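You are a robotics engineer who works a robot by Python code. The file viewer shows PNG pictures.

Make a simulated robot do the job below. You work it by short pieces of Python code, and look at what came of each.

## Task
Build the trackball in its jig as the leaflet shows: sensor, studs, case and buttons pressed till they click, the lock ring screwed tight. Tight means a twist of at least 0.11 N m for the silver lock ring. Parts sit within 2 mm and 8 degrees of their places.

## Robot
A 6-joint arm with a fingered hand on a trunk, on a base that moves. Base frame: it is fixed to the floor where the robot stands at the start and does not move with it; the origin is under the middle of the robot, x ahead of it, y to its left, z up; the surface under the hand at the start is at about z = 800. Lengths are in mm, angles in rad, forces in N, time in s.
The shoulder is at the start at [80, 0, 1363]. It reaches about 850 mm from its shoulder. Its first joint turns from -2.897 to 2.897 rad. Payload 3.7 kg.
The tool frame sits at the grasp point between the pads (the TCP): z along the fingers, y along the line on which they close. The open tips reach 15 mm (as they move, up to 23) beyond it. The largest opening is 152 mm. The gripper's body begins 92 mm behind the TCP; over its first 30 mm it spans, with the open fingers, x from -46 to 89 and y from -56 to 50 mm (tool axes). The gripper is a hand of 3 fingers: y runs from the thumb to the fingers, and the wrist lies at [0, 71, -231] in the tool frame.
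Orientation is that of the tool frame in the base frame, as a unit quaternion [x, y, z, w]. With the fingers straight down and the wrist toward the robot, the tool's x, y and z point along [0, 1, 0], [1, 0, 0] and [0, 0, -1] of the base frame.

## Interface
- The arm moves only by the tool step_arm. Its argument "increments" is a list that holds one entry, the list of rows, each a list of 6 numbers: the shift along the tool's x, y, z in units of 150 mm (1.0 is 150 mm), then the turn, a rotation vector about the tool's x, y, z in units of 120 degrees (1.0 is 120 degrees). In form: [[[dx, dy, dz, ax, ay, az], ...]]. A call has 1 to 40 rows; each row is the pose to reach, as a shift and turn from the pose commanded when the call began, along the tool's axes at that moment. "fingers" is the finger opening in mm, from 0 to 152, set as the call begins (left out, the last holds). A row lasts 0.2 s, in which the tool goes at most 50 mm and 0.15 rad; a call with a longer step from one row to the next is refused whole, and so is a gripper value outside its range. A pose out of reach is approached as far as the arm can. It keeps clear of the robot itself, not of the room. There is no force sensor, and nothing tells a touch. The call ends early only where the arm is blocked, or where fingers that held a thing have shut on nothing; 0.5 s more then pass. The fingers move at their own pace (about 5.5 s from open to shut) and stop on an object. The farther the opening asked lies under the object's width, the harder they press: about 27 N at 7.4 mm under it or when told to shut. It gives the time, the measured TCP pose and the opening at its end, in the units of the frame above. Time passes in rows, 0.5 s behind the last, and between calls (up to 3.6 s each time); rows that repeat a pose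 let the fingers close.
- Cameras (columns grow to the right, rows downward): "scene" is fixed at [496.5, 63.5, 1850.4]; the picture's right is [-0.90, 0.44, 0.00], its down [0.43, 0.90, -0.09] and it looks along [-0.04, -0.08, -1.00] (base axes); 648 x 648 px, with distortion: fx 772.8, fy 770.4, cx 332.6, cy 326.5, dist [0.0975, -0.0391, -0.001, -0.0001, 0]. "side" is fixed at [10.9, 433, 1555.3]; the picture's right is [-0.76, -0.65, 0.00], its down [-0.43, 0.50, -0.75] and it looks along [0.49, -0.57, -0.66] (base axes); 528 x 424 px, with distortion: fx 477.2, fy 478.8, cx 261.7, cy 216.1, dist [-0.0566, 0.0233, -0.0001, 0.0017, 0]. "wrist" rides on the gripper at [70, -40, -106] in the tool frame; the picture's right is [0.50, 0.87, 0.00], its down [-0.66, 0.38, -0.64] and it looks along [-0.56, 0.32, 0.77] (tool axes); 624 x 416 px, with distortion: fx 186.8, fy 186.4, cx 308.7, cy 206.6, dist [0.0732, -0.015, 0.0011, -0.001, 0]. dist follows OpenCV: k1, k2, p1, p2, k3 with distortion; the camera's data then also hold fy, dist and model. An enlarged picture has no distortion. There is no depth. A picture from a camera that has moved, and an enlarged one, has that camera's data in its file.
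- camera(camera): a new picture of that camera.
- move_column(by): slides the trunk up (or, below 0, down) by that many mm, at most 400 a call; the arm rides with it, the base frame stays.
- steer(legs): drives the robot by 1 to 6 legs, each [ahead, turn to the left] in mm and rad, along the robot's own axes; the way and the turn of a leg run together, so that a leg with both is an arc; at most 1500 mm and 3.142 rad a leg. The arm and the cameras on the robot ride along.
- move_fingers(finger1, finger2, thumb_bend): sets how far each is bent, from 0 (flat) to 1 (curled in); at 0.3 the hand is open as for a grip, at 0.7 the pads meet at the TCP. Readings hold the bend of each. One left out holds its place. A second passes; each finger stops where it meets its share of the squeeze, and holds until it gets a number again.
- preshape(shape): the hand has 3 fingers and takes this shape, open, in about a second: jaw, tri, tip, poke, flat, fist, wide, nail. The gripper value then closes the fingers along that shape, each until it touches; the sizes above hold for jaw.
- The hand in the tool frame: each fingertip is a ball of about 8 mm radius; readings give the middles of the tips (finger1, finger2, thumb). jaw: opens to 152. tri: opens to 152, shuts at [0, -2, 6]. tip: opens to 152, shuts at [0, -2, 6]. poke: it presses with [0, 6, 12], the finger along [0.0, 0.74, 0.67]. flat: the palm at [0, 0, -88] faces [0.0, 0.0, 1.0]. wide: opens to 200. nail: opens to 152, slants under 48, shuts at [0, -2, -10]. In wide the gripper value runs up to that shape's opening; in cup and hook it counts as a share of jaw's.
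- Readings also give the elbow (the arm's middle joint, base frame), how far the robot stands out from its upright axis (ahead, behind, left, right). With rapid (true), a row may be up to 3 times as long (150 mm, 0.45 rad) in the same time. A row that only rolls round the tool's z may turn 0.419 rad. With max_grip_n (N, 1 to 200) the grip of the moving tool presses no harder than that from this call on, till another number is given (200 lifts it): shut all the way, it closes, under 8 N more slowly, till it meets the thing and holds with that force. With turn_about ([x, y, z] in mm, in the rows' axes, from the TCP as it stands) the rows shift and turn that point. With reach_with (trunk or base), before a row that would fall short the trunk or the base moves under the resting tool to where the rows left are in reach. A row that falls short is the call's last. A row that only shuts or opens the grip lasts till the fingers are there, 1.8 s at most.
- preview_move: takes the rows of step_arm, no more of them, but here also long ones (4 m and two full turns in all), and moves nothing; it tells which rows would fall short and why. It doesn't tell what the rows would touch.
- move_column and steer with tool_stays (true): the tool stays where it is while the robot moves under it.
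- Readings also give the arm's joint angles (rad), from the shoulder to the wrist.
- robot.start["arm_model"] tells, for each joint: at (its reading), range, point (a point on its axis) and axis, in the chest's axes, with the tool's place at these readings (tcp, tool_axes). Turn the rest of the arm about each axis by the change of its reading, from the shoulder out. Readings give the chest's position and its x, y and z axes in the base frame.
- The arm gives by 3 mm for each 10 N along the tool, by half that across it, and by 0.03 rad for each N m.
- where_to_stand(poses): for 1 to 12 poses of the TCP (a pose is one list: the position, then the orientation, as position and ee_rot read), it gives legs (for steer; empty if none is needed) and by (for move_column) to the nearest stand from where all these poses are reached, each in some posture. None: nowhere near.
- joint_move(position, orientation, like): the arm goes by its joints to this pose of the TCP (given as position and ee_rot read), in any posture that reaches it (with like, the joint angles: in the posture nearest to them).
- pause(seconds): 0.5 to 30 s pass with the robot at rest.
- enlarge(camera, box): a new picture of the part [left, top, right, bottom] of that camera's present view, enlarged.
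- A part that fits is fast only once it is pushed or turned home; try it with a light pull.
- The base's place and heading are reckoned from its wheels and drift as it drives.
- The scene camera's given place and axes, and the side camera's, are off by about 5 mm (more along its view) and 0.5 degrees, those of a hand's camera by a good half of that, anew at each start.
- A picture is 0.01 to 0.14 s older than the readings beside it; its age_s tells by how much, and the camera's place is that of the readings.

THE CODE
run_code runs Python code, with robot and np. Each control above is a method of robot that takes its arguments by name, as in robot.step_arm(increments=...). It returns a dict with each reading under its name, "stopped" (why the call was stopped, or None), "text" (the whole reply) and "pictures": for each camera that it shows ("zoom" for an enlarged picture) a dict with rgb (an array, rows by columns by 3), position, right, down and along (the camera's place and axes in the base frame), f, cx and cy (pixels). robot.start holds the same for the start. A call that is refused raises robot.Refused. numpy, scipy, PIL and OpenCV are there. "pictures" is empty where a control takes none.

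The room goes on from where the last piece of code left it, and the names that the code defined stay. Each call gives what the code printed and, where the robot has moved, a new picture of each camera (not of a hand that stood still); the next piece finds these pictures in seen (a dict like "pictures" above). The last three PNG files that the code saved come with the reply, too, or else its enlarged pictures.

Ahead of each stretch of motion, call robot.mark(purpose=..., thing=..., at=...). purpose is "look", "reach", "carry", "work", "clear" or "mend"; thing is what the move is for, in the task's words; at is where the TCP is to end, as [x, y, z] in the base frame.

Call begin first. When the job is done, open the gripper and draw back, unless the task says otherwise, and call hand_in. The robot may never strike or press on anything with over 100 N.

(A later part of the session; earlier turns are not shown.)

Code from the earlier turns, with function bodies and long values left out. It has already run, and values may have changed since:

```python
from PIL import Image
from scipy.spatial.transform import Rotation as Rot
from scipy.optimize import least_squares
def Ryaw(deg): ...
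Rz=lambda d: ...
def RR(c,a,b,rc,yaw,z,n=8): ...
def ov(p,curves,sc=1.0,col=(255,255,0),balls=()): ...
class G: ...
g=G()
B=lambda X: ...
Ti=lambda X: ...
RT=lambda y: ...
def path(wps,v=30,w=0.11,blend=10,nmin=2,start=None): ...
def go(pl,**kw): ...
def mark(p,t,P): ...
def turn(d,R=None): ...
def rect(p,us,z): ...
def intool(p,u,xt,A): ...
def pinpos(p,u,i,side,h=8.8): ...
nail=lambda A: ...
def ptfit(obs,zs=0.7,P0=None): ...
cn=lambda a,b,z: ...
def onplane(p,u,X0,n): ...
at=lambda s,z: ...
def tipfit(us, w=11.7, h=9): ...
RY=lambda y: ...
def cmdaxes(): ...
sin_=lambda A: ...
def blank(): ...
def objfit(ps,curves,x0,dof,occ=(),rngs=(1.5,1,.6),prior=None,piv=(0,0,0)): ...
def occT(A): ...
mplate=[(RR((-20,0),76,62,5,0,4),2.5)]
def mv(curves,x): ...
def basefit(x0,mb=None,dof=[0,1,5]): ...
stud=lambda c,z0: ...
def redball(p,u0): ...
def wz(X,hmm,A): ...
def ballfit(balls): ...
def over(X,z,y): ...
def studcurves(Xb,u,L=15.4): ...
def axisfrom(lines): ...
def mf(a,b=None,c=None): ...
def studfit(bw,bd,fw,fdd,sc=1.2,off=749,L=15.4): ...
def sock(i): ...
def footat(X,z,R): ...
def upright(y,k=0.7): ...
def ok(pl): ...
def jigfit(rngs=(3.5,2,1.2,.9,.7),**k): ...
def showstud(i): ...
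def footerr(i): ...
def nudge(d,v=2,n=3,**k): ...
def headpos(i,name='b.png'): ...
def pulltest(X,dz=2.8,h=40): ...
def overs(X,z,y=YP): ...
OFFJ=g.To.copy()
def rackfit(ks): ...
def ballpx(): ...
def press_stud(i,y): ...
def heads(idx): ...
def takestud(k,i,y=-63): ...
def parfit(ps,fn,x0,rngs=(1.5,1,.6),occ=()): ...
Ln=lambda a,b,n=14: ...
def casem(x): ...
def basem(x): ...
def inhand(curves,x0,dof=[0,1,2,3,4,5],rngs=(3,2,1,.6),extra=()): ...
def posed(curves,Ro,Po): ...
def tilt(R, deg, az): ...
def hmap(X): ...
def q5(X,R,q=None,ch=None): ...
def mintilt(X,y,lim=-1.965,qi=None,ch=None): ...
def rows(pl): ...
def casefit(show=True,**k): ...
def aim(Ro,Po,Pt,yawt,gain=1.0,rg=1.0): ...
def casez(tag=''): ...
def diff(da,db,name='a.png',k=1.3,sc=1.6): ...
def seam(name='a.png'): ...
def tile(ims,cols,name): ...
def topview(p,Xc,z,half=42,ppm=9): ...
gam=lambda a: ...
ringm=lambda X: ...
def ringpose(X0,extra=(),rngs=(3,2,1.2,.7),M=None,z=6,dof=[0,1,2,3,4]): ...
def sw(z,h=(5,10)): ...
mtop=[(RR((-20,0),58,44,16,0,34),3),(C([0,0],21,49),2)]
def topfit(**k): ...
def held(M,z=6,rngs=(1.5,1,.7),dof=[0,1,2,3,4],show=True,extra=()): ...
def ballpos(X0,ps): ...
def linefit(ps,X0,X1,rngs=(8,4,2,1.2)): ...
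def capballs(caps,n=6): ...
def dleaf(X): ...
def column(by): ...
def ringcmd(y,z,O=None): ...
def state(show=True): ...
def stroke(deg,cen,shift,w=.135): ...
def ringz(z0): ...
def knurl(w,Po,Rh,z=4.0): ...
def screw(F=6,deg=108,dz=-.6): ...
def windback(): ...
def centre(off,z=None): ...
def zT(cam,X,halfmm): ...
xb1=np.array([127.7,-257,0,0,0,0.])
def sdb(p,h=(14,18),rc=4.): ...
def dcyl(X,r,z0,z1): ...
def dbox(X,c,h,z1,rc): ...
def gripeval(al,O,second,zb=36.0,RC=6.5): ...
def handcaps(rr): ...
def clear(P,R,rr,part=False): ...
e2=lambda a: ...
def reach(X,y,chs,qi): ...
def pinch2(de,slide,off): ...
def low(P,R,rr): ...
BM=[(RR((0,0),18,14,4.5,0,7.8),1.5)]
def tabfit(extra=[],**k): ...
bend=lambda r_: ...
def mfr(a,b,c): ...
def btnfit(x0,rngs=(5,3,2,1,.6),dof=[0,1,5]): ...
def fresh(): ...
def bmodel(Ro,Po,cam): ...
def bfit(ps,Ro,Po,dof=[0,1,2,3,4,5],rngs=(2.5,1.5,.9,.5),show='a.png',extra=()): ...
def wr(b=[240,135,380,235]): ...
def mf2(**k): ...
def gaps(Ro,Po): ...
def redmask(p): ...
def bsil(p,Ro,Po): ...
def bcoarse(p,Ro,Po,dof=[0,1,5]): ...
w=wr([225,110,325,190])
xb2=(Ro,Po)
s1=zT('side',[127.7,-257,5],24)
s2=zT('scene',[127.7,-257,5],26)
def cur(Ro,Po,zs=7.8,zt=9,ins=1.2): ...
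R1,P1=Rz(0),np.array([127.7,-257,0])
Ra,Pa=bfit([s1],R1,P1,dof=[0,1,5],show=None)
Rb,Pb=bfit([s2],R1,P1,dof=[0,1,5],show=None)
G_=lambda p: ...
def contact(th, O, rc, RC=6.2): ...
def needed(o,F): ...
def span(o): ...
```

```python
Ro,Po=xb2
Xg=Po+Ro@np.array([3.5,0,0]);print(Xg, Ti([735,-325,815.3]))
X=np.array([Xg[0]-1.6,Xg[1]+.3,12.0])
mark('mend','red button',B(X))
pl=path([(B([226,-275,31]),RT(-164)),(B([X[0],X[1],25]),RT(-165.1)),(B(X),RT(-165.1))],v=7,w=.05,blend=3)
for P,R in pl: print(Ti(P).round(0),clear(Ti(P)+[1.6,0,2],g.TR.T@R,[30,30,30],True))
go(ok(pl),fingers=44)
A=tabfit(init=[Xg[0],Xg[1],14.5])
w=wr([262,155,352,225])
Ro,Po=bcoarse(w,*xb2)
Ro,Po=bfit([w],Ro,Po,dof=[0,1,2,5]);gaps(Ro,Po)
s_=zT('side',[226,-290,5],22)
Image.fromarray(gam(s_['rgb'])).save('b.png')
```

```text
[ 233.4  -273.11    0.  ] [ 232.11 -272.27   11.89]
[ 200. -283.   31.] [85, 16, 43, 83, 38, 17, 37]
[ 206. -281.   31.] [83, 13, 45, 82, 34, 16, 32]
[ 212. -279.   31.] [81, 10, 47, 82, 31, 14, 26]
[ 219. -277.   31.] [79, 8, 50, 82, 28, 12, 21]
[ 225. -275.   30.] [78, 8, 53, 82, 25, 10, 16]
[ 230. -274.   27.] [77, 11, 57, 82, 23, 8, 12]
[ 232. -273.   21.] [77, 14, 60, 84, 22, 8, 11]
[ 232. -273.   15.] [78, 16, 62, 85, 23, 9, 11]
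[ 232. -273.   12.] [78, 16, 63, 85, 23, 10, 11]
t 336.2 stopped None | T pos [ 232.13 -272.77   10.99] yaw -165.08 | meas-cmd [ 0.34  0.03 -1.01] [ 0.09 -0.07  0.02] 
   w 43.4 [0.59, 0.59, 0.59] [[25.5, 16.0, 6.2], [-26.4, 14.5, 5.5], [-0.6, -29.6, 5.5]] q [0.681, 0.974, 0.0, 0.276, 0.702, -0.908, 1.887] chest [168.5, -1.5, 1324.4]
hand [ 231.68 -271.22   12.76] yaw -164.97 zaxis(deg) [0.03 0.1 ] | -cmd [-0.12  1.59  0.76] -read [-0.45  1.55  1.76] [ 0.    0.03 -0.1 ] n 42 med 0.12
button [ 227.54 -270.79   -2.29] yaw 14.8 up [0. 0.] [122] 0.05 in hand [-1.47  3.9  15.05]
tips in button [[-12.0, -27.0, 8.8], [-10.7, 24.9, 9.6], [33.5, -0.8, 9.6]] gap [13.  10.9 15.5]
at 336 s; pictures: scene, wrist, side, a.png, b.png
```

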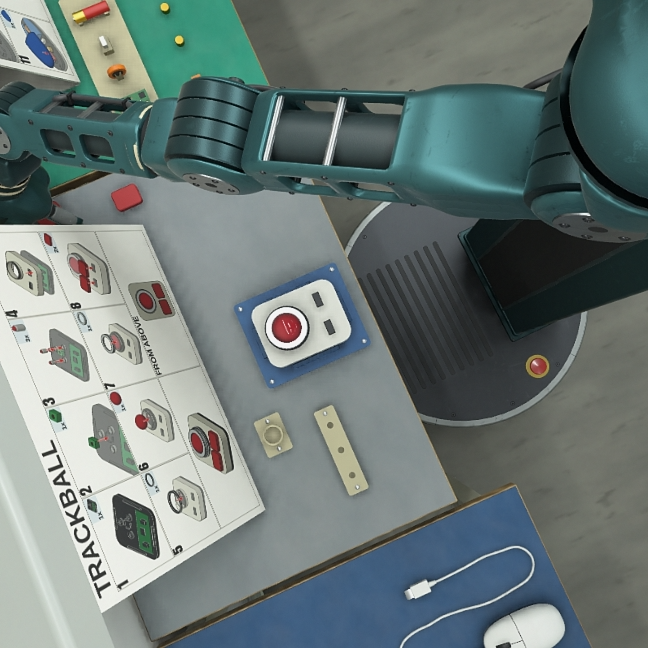

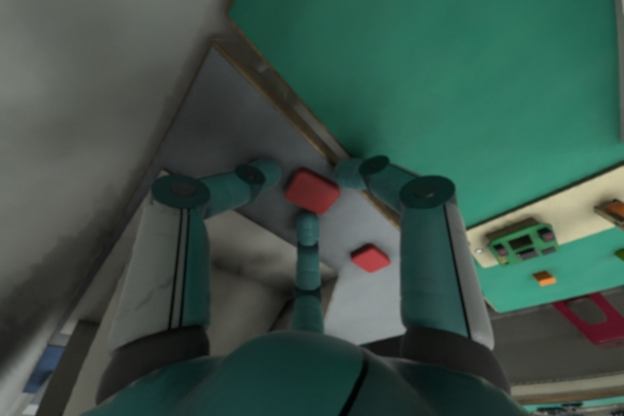

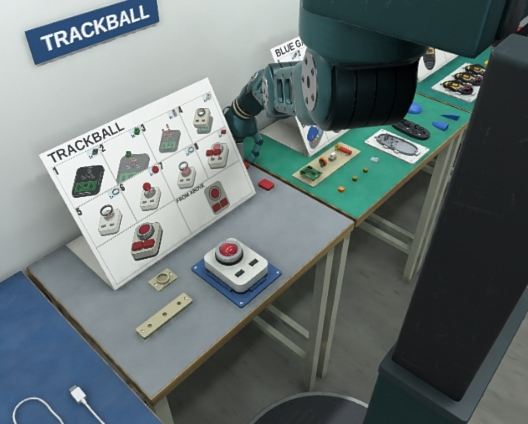

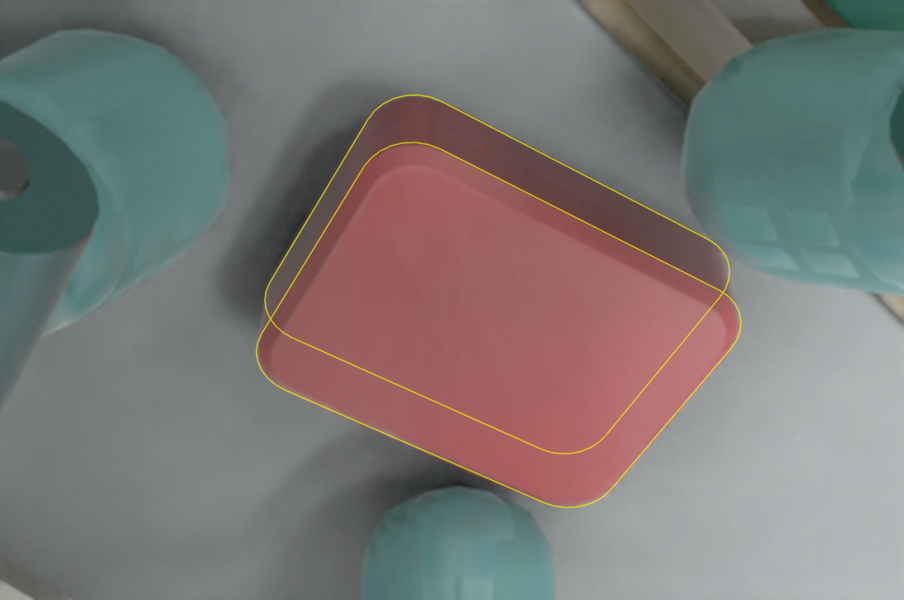

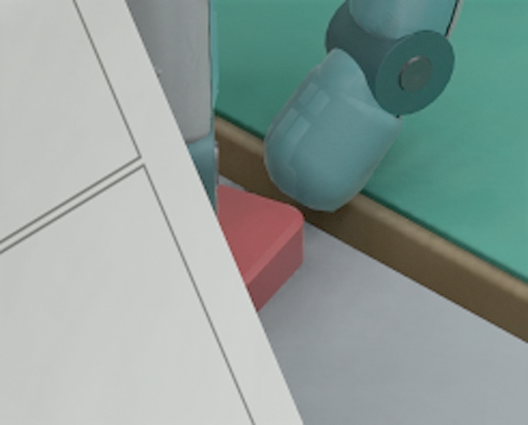

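```python
mark('mend','red button',g.P)
go([(g.P,g.R)]*9,fingers=24,max_grip_n=5)
A=tabfit(init=[233,-273,14.5])
w=wr([262,155,352,225])
Ro,Po=bcoarse(w,A[0]@g.O[0],A[1]+A[0]@g.O[1])
Ro,Po=bfit([w],Ro,Po);gaps(Ro,Po)
s_=zT('side',[226,-290,5],22)
Image.fromarray(gam(s_['rgb'])).save('b.png')
```

```text
t 339.2 stopped None | T pos [ 231.83 -272.78   10.49] yaw -165.08 | meas-cmd [ 0.04  0.03 -1.51] [0.07 0.09 0.02] 
   w 30.0 [0.63, 0.62, 0.63] [[18.9, 10.3, 6.3], [-20.1, 11.4, 6.2], [0.1, -19.8, 4.6]] q [0.681, 0.972, 0.0, 0.279, 0.7, -0.908, 1.887] chest [168.6, -1.5, 1324.4]
hand [ 230.16 -272.87   11.25] yaw -164.83 zaxis(deg) [-0.08  0.07] | -cmd [-1.63 -0.06 -0.75] -read [-1.67 -0.09  0.76] [ 0.   -0.01  0.05] n 37 med 0.09
button [ 226.38 -273.01   -3.5 ] yaw 15.16 up [-0.38  0.3 ] [71] 0.03 in hand [-0.83  3.67 14.75]
tips in button [[-6.6, -19.8, 8.3], [-7.7, 19.2, 8.8], [23.5, -1.0, 10.0]] gap [5.8 5.2 5.5]
at 339 s; pictures: scene, wrist, side, a.png, b.png
```

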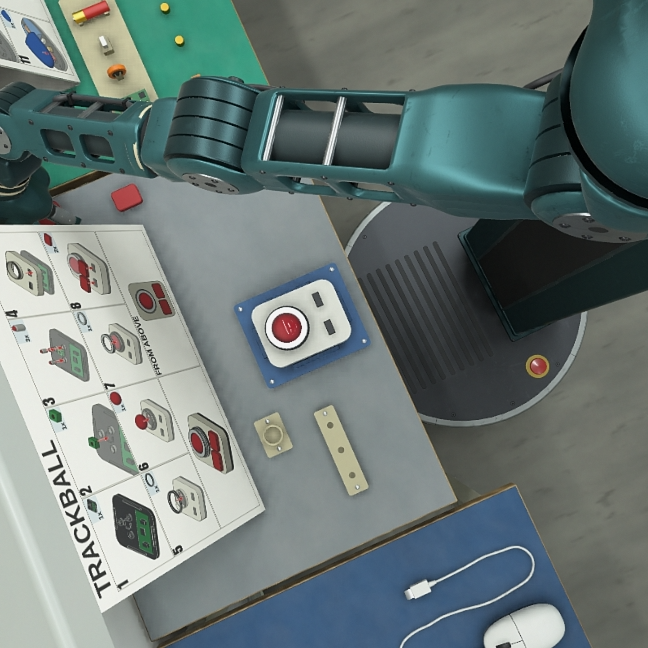

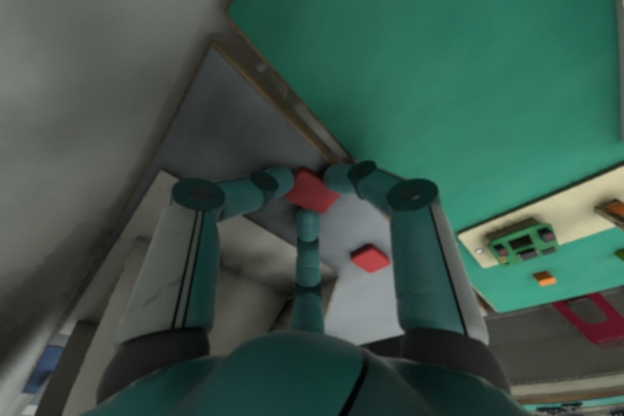

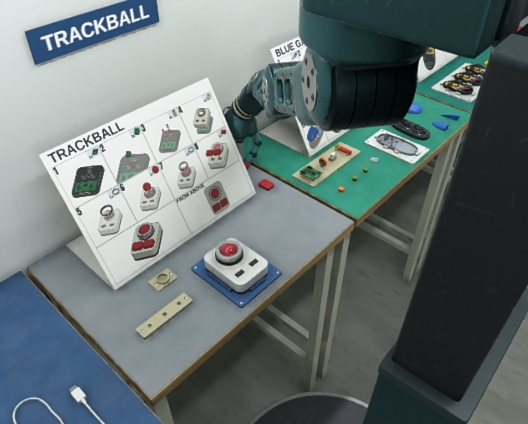

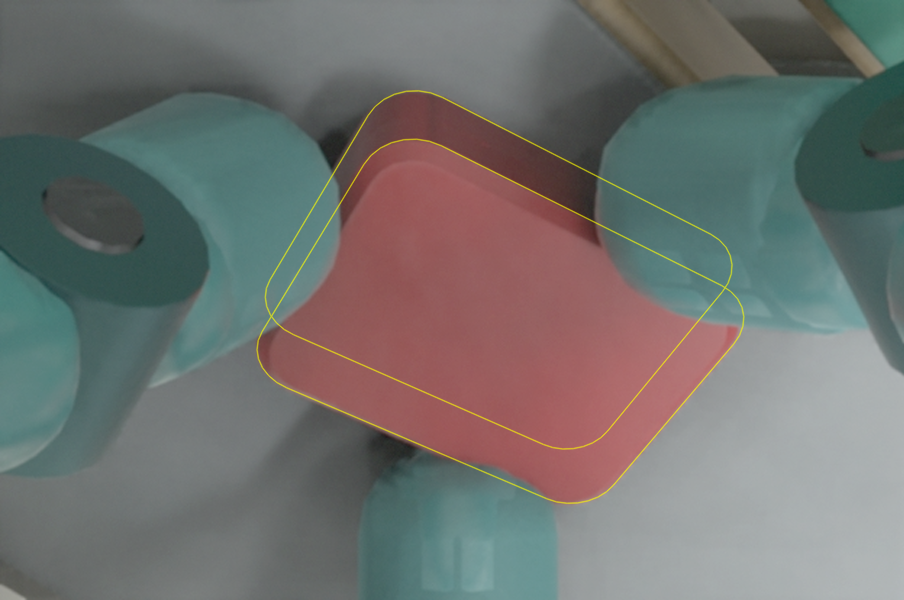

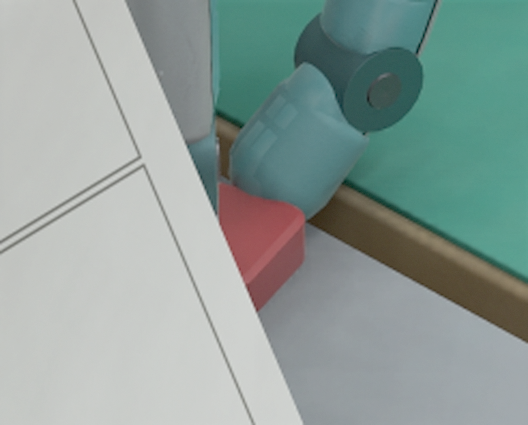

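```python
mark('carry','red button',B([-52,-24,52]))
g.O0=g.O
pl=path([(B([229,-273.5,15.5]),RT(-165)),(B([212,-277,16.5]),RT(-160)),(B([185,-277,16.5]),RT(-153))],v=6,w=.05,blend=2)
print([clear(Ti(P)+[1.6,0,2],g.TR.T@R,[23,23,20]) for P,R in pl])
def heldb(dof=[0,1,2,3,4,5],ps=(),show='a.png',extra=()):
    A=g.A;w=wr([262,155,352,225]);g.w=w
    Ro,Po=A[0]@g.O[0],A[1]+A[0]@g.O[1]
    Ro,Po=bfit([w]+list(ps),Ro,Po,dof=dof,show=show,extra=extra,rngs=(2,1.3,.9,.5));gaps(Ro,Po);return Ro,Po
go(ok(pl))
A=tabfit(init=Ti(g.P)+[1.6,0,2])
Ro,Po=heldb()
s_=zT('side',Po+[0,0,5],30)
Image.fromarray(gam(s_['rgb'])).save('b.png')
```

```text
[9, 10, 10, 11, 12, 12, 12, 12, 12, 12]
t 341.7 stopped None | T pos [ 186.06 -277.26   14.99] yaw -153.25 | meas-cmd [ 1.05 -0.3  -1.51] [ 0.1  -0.06 -0.25] 
   w 29.9 [0.63, 0.62, 0.63] [[18.9, 10.3, 6.3], [-20.1, 11.4, 6.2], [0.1, -19.8, 4.6]] q [0.756, 0.757, 0.0, 0.749, 0.674, -1.278, 1.827] chest [168.8, -1.5, 1324.5]
hand [ 191.14 -277.66   19.88] yaw -153.29 zaxis(deg) [0.   0.08] | -cmd [ 6.14 -0.66  3.38] -read [ 5.07 -0.4   4.88] [-0.02  0.06 -0.24] n 69 med 0.16
button [ 187.83 -278.56    5.  ] yaw 26.62 up [-1.84 -0.2 ] [70] 0.02 in hand [-0.66  3.36 14.88]
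tips in button [[-6.6, -19.7, 8.5], [-7.8, 19.3, 9.2], [23.5, -0.8, 9.6]] gap [5.7 5.3 5.5]
at 342 s; pictures: scene, wrist, side, a.png, b.png
```

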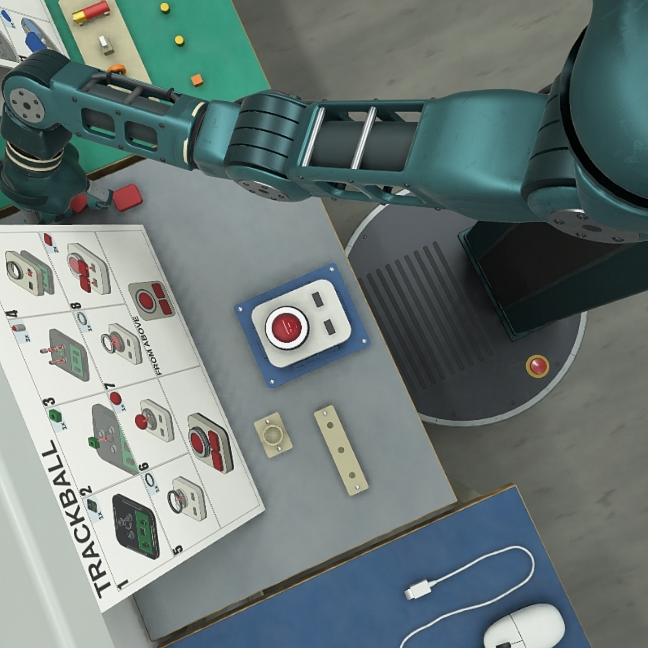

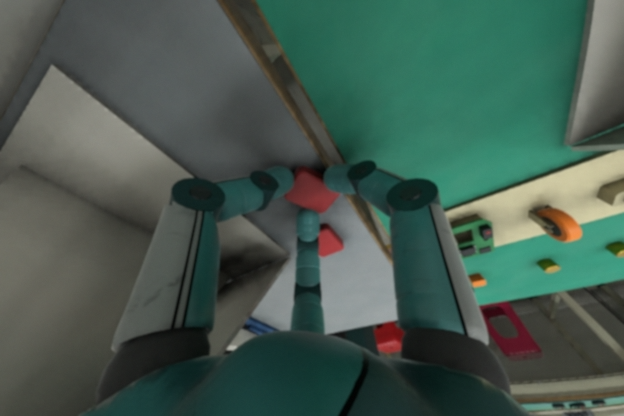

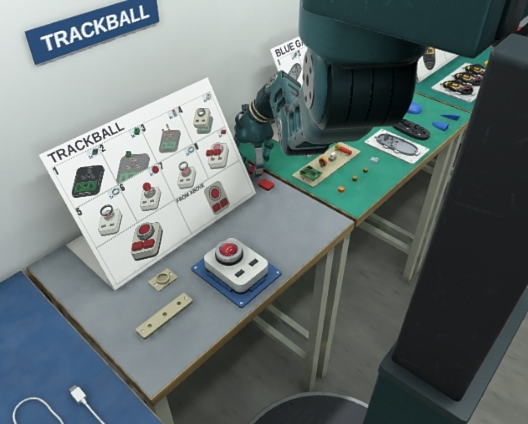

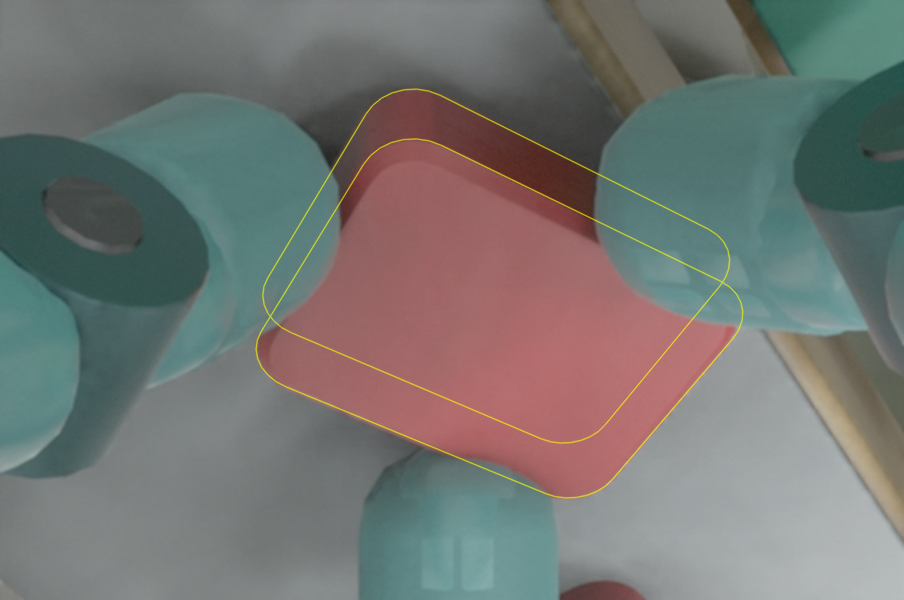

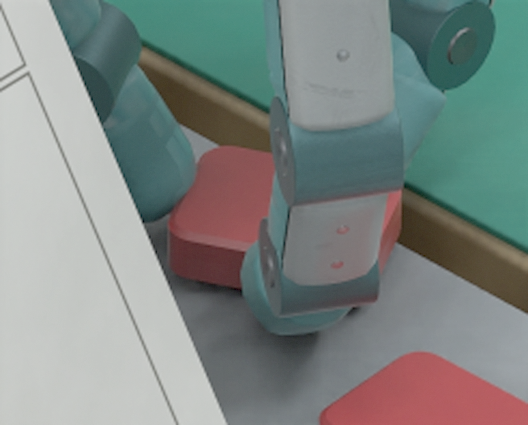

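```python
W=[([180,-278,28],-152),([128,-281,29],-150),([92,-274,29],-146),([60,-250,29],-138)]
pl=path([(B(X),RT(y)) for X,y in W],v=13,w=.08,blend=4)
print([(int(Ti(P)[0]),int(Ti(P)[2]),clear(Ti(P)+[1.6,0,2],g.TR.T@R,[23,23,20])) for P,R in pl])
go(ok(pl))
g.A=(g.TR.T@g.R,Ti(g.P))
w0=g.w
Ro,Po=heldb()
```

```text
[(183, 20, 12), (176, 27, 14), (164, 28, 18), (152, 28, 23), (140, 28, 25), (128, 28, 22), (116, 28, 19), (104, 29, 18), (92, 29, 20), (82, 29, 22), (72, 29, 28), (63, 29, 35), (59, 29, 39)]
t 344.6 stopped None | T pos [  62.25 -249.28   28.39] yaw -138.06 | meas-cmd [ 2.28  0.64 -0.61] [-0.15 -0.06 -0.06] 
   w 30.5 [0.63, 0.62, 0.63] [[19.4, 10.7, 4.9], [-20.1, 11.4, 6.2], [0.1, -19.8, 4.6]] q [0.909, 0.414, 0.0, 1.428, 0.717, -1.798, 1.719] chest [168.8, -1.5, 1324.5]
button [  56.94 -251.78   14.06] yaw 41.88 up [-1.56 -0.25] [71] 0.02 in hand [-0.72  3.46 14.94]
tips in button [[-7.0, -20.3, 9.9], [-7.8, 19.2, 9.2], [23.5, -0.9, 9.8]] gap [6.3 5.2 5.5]
at 345 s; pictures: scene, wrist, side, a.png
```

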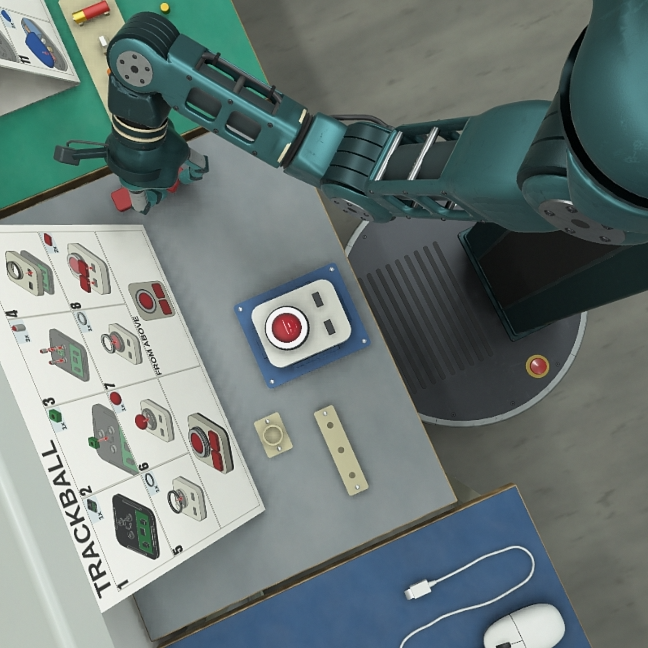

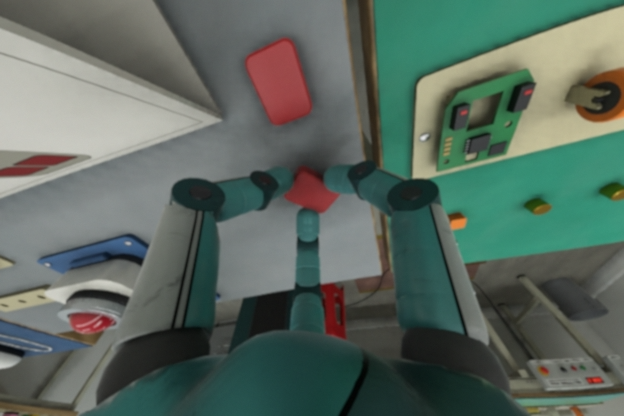

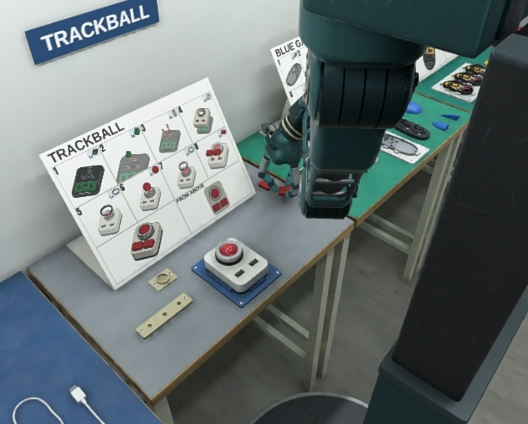

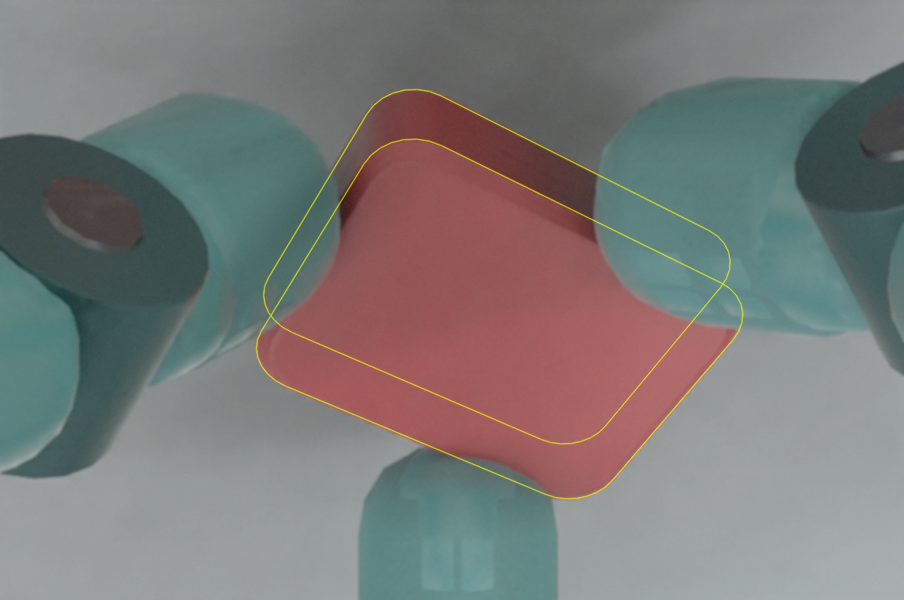

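```python
column(150)
g.To=OFFJ.copy()
print(Ti(g.P),Ti(g.last['position']))
g.A=(g.TR.T@g.R,Ti(g.P))
Ro,Po=heldb(show=None)
c,s=np.cos(np.radians(g.cx[5])),np.sin(np.radians(g.cx[5]))
PEG={k:Rz(g.cx[5])@np.array([-52,20.*k,34])+g.cx[:3] for k in(-1,1)};print(PEG)
```

```text
t 347.3 stopped None | T pos [  62.5  -250.37   28.39] yaw -138.21 | meas-cmd [ 2.48 -0.46 -0.61] [ 0.05  0.1  -0.21] 
   w 30.5 [0.63, 0.62, 0.63] [[19.4, 10.7, 4.9], [-20.1, 11.4, 6.2], [0.1, -19.8, 4.6]] q [0.909, 0.546, 0.0, 0.595, 0.737, -1.269, 1.26] chest [167.3, -0.1, 1476.5]
axes change [ 0.  0. -0.]
[  62.29 -253.89   31.62] [  64.79 -254.26   31.01]
button [  59.23 -255.67   16.66] yaw 41.88 up [-1.56 -0.24] [71] 0.02 in hand [-0.73  3.47 14.96]
tips in button [[-7.0, -20.3, 9.9], [-7.8, 19.2, 9.2], [23.5, -0.9, 9.8]] gap [6.3 5.2 5.5]
{-1: array([-52.29, -19.76,  34.  ]), 1: array([-51.79,  20.24,  34.  ])}
at 347 s; pictures: scene, wrist, side, 1422_zoom.png
```

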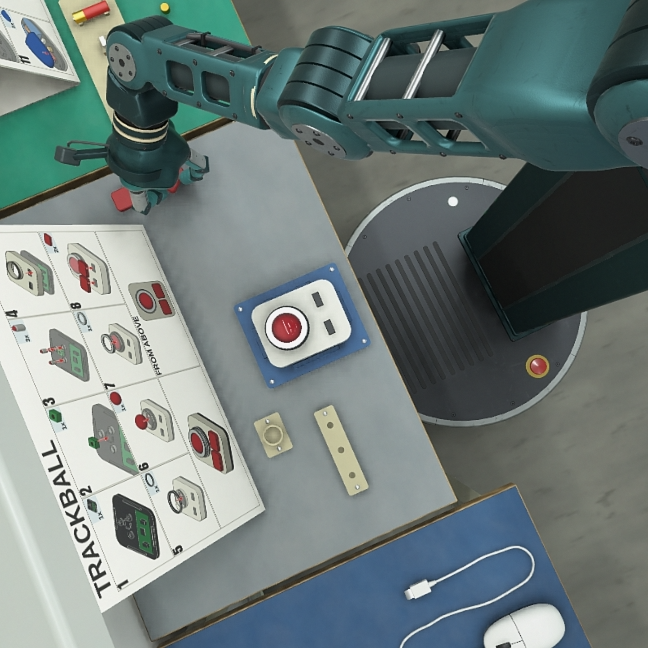

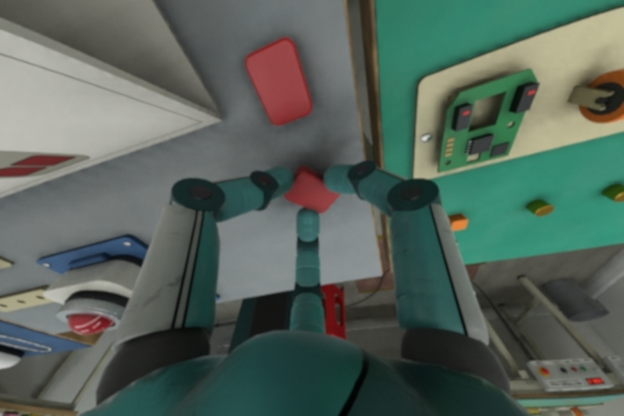

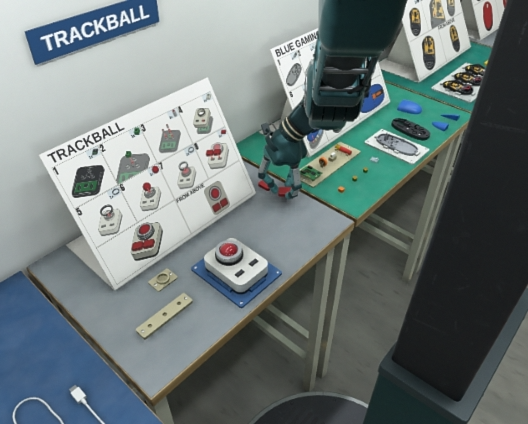

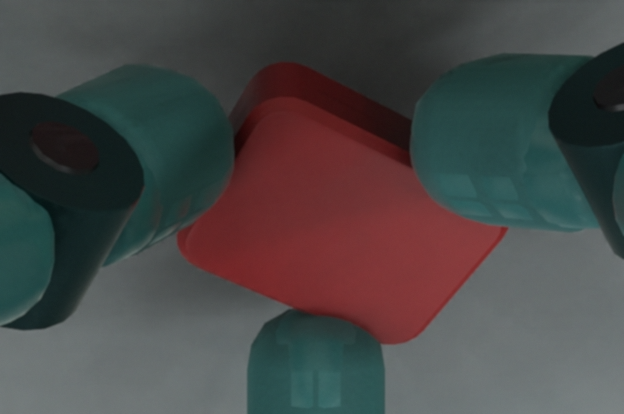

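```python
Rh=Ryaw(-90.6);Xp=PEG[-1]-Rh@g.O[1];print(Xp,low(Xp,Rh,[22,23,20]),low(Xp+[0,0,2],Rh,[27,27,27]))
g.pre={'scene':zT('scene',[-52,0,36],48),'side':zT('side',[-52,0,36],48)}
tile([ov(G_(g.pre['scene']),[c for c,_ in mv(sw(37,(4.7,9.7)),g.cx)],1.2),ov(G_(g.pre['side']),[c for c,_ in mv(sw(37,(4.7,9.7))+sw(34,(4.7,9.7)),g.cx)],1.8)],2,'b.png')
Xh=Xp+[-1,0,12]
W=[([-25,-140,46],-112),([-52,-78,63],-96),(Xh+[0,-8,2],-90.6),(Xh,-90.6)]
pl=path([(B(X),RT(y)) for X,y in W],v=20,w=.08,blend=8)
print([(int(Ti(P)[1]),low(Ti(P),g.TR.T@R,[23,23,20])) for P,R in pl])
mark('carry','red button',B(Xp))
go(ok(pl))
A=topfit()
Ro,Po=heldb(ps=[zT('side',[-52,-20,44],36)],extra=[c for c,_ in mv(sw(37,(4.7,9.7)),g.cx)])
```

```text
[-51.52 -16.3   48.96] -10 -9
[(-248, 16), (-234, 18), (-219, 20), (-204, 22), (-189, 24), (-174, 26), (-159, 27), (-144, 30), (-128, 33), (-111, 33), (-94, 22), (-77, 13), (-59, 3), (-40, 3), (-23, 2), (-16, 1)]
t 351.1 stopped None | T pos [-49.61 -16.2   59.51] yaw -90.65 | meas-cmd [ 2.91  0.   -1.44] [ 0.11 -0.12 -0.05] 
   w 30.5 [0.63, 0.62, 0.63] [[19.4, 10.7, 4.9], [-20.6, 11.8, 5.4], [0.1, -19.8, 4.6]] q [0.534, -0.152, 0.0, 1.7, 0.635, -1.859, 1.168] chest [167.4, -0.1, 1476.2]
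hand [-50.84 -16.01  60.92] yaw -90.44 zaxis(deg) [0.12 0.19] | -cmd [ 1.68  0.29 -0.04] -read [-1.22  0.18  1.4 ] [ 0.07 -0.01  0.01] n 116 med 0.06
button [-50.7  -18.55  47.73] yaw 89.33 up [-0.36 -3.05] [68, 56] 0.07 in hand [ 0.13  2.58 13.18]
tips in button [[-7.6, -19.3, 8.6], [-8.9, 20.7, 8.3], [22.8, 0.1, 7.4]] gap [5.3 6.7 4.8]
at 351 s; pictures: scene, wrist, side, b.png, a.png
```

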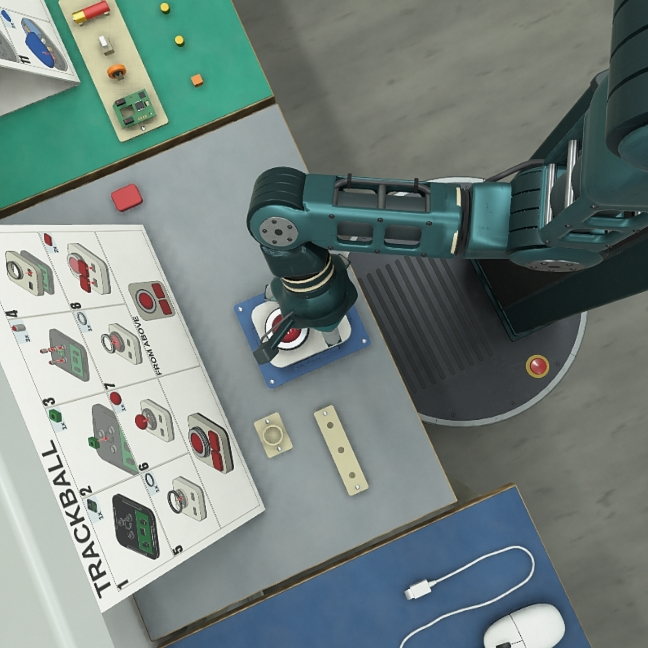

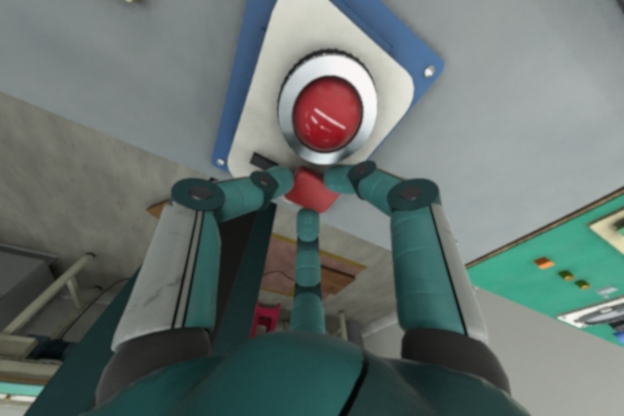

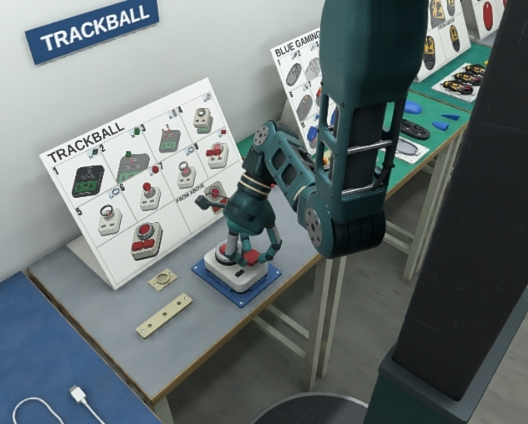

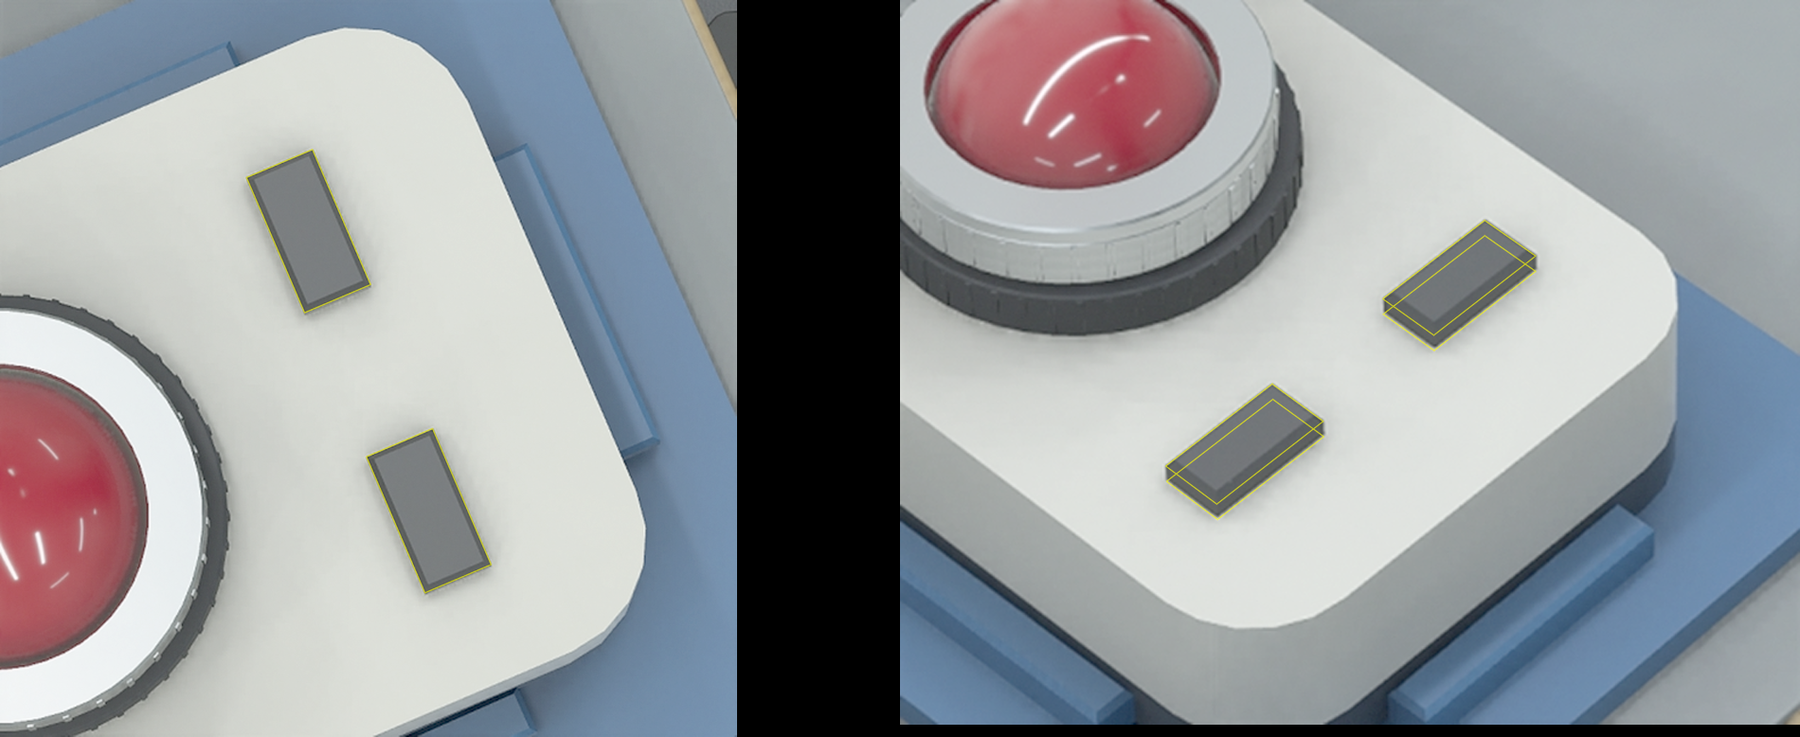

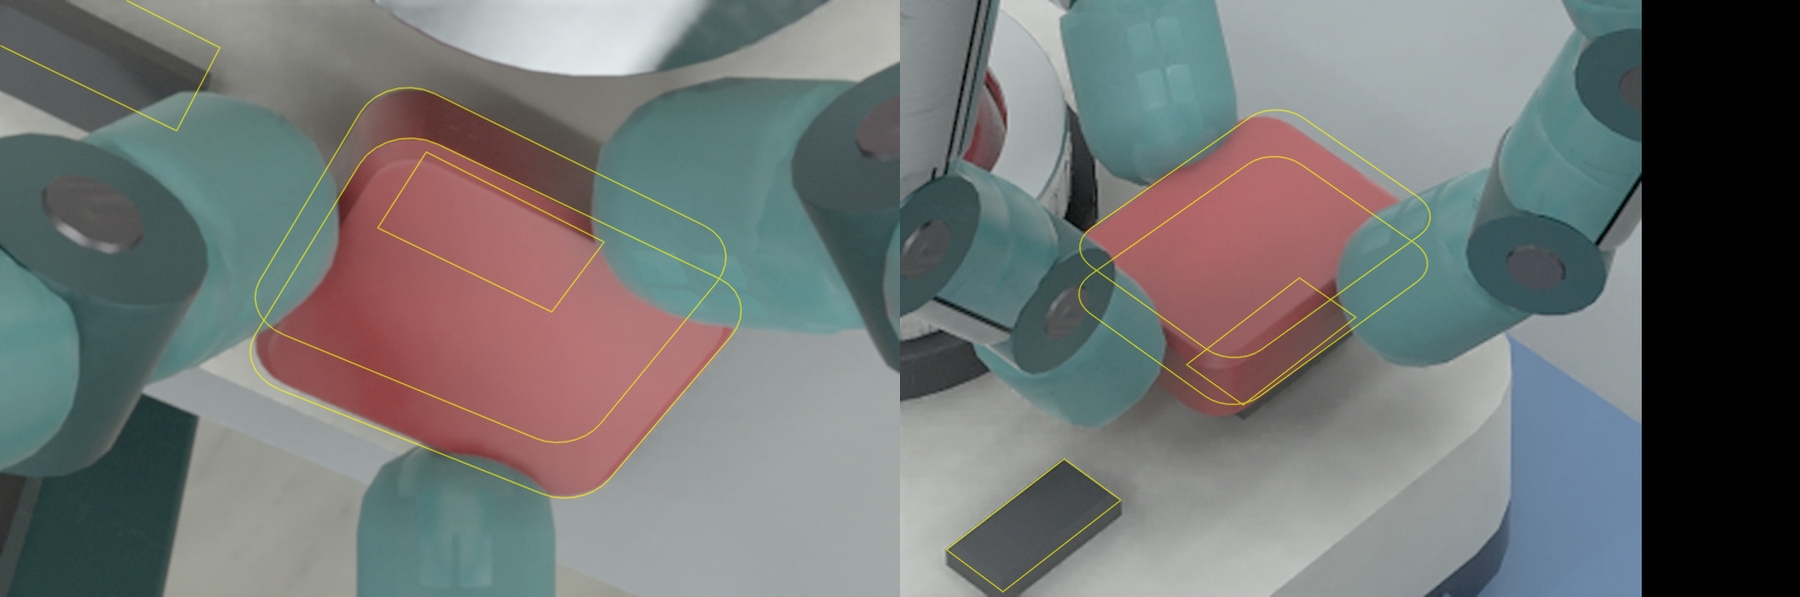

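```python
Oh=(Ryaw(-138).T@Rz(41.88)@Rot.from_rotvec(Rz(-41.88)@np.radians([.24,-1.56,0])).as_matrix(),np.array([-.73,3.47,14.96]))
g.O=Oh
A=topfit(show='b.png')
Ro,Po=heldb(show=None)
s_=zT('side',[-52,-20,44],36)
Rs,Ps=bfit([s_],Ro,Po,dof=[0,1,5],show='a.png',rngs=(2,1.2,.8,.5))
g.O=Oh
```

```text
hand [-50.84 -16.03  60.95] yaw -90.42 zaxis(deg) [0.11 0.19] | -cmd [ 1.68  0.27 -0.01] -read [-1.22  0.16  1.44] [ 0.08 -0.    0.03] n 116 med 0.06
button [-51.53 -19.46  45.93] yaw 89.55 up [-1.12 -1.32] [72] 0.03 in hand [-0.7   3.49 15.01]
tips in button [[-7.0, -20.3, 9.9], [-8.1, 19.7, 10.1], [23.5, -1.0, 9.9]] gap [6.3 5.7 5.5]
button [-49.21 -17.75  45.93] yaw 89.26 up [-1.13 -1.32] [91] 0.1 in hand [ 1.61  1.75 15.02]
at 351 s; pictures: b.png, a.png
```

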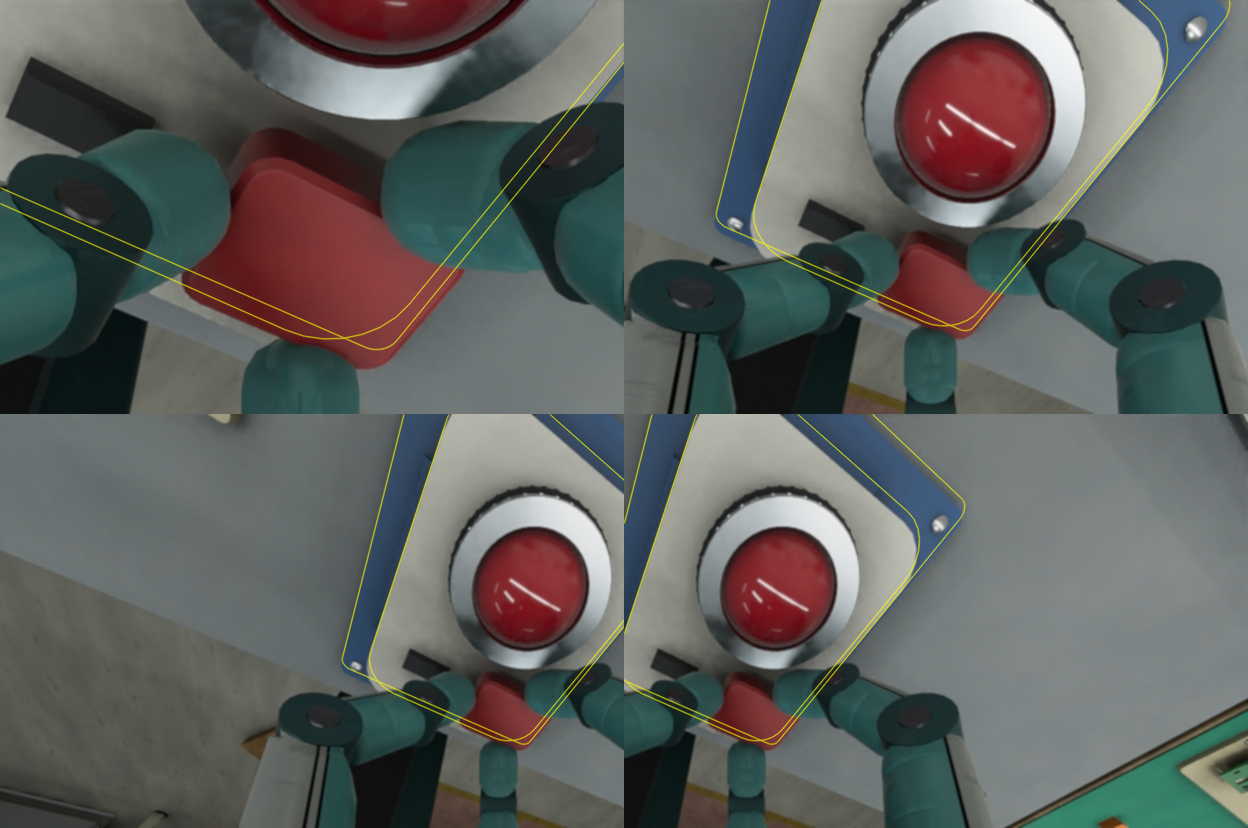

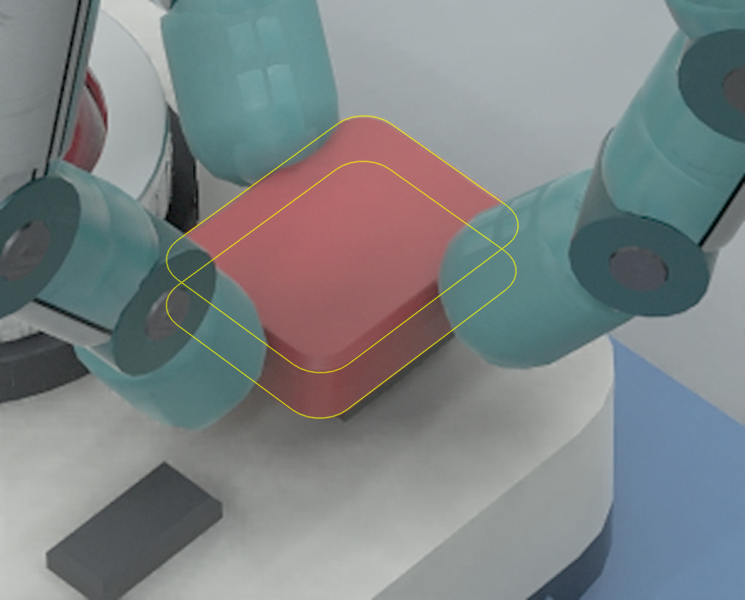

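```python
print([ (np.min(c[0] if isinstance(c,tuple) else c,0),np.max(c[0] if isinstance(c,tuple) else c,0)) for c in mtop+mplate])
t_=np.linspace(0,2*np.pi,120)
circ=lambda r,z:np.c_[r*np.cos(t_),r*np.sin(t_),np.full(120,z)]+g.cx[:3]
cu=[c for c,_ in mv(sw(37,(4.7,9.7))[1:]+sw(34,(4.7,9.7))[1:],g.cx)]+[circ(27.5,51.2),circ(29.3,40)]+[c[0] if isinstance(c,tuple) else c for c in mv(mtop[:1],g.cx)+mplate]
w1=wr([205,120,325,215]);w2=wr([230,0,460,170])
tile([ov(G_(w1),cu,1.5),ov(G_(w2),cu,1.5)],2,'a.png')
ov(G_(g.pre['scene']),cu,1.3).save('b.png')
```

```text
[(array([-78., -44.,  34.]), array([38., 44., 34.])), (array([-20.98, -20.99,  49.  ]), array([21.  , 20.99, 49.  ])), (array([-96., -62.,   4.]), array([56., 62.,  4.]))]
at 351 s; pictures: a.png, b.png
```

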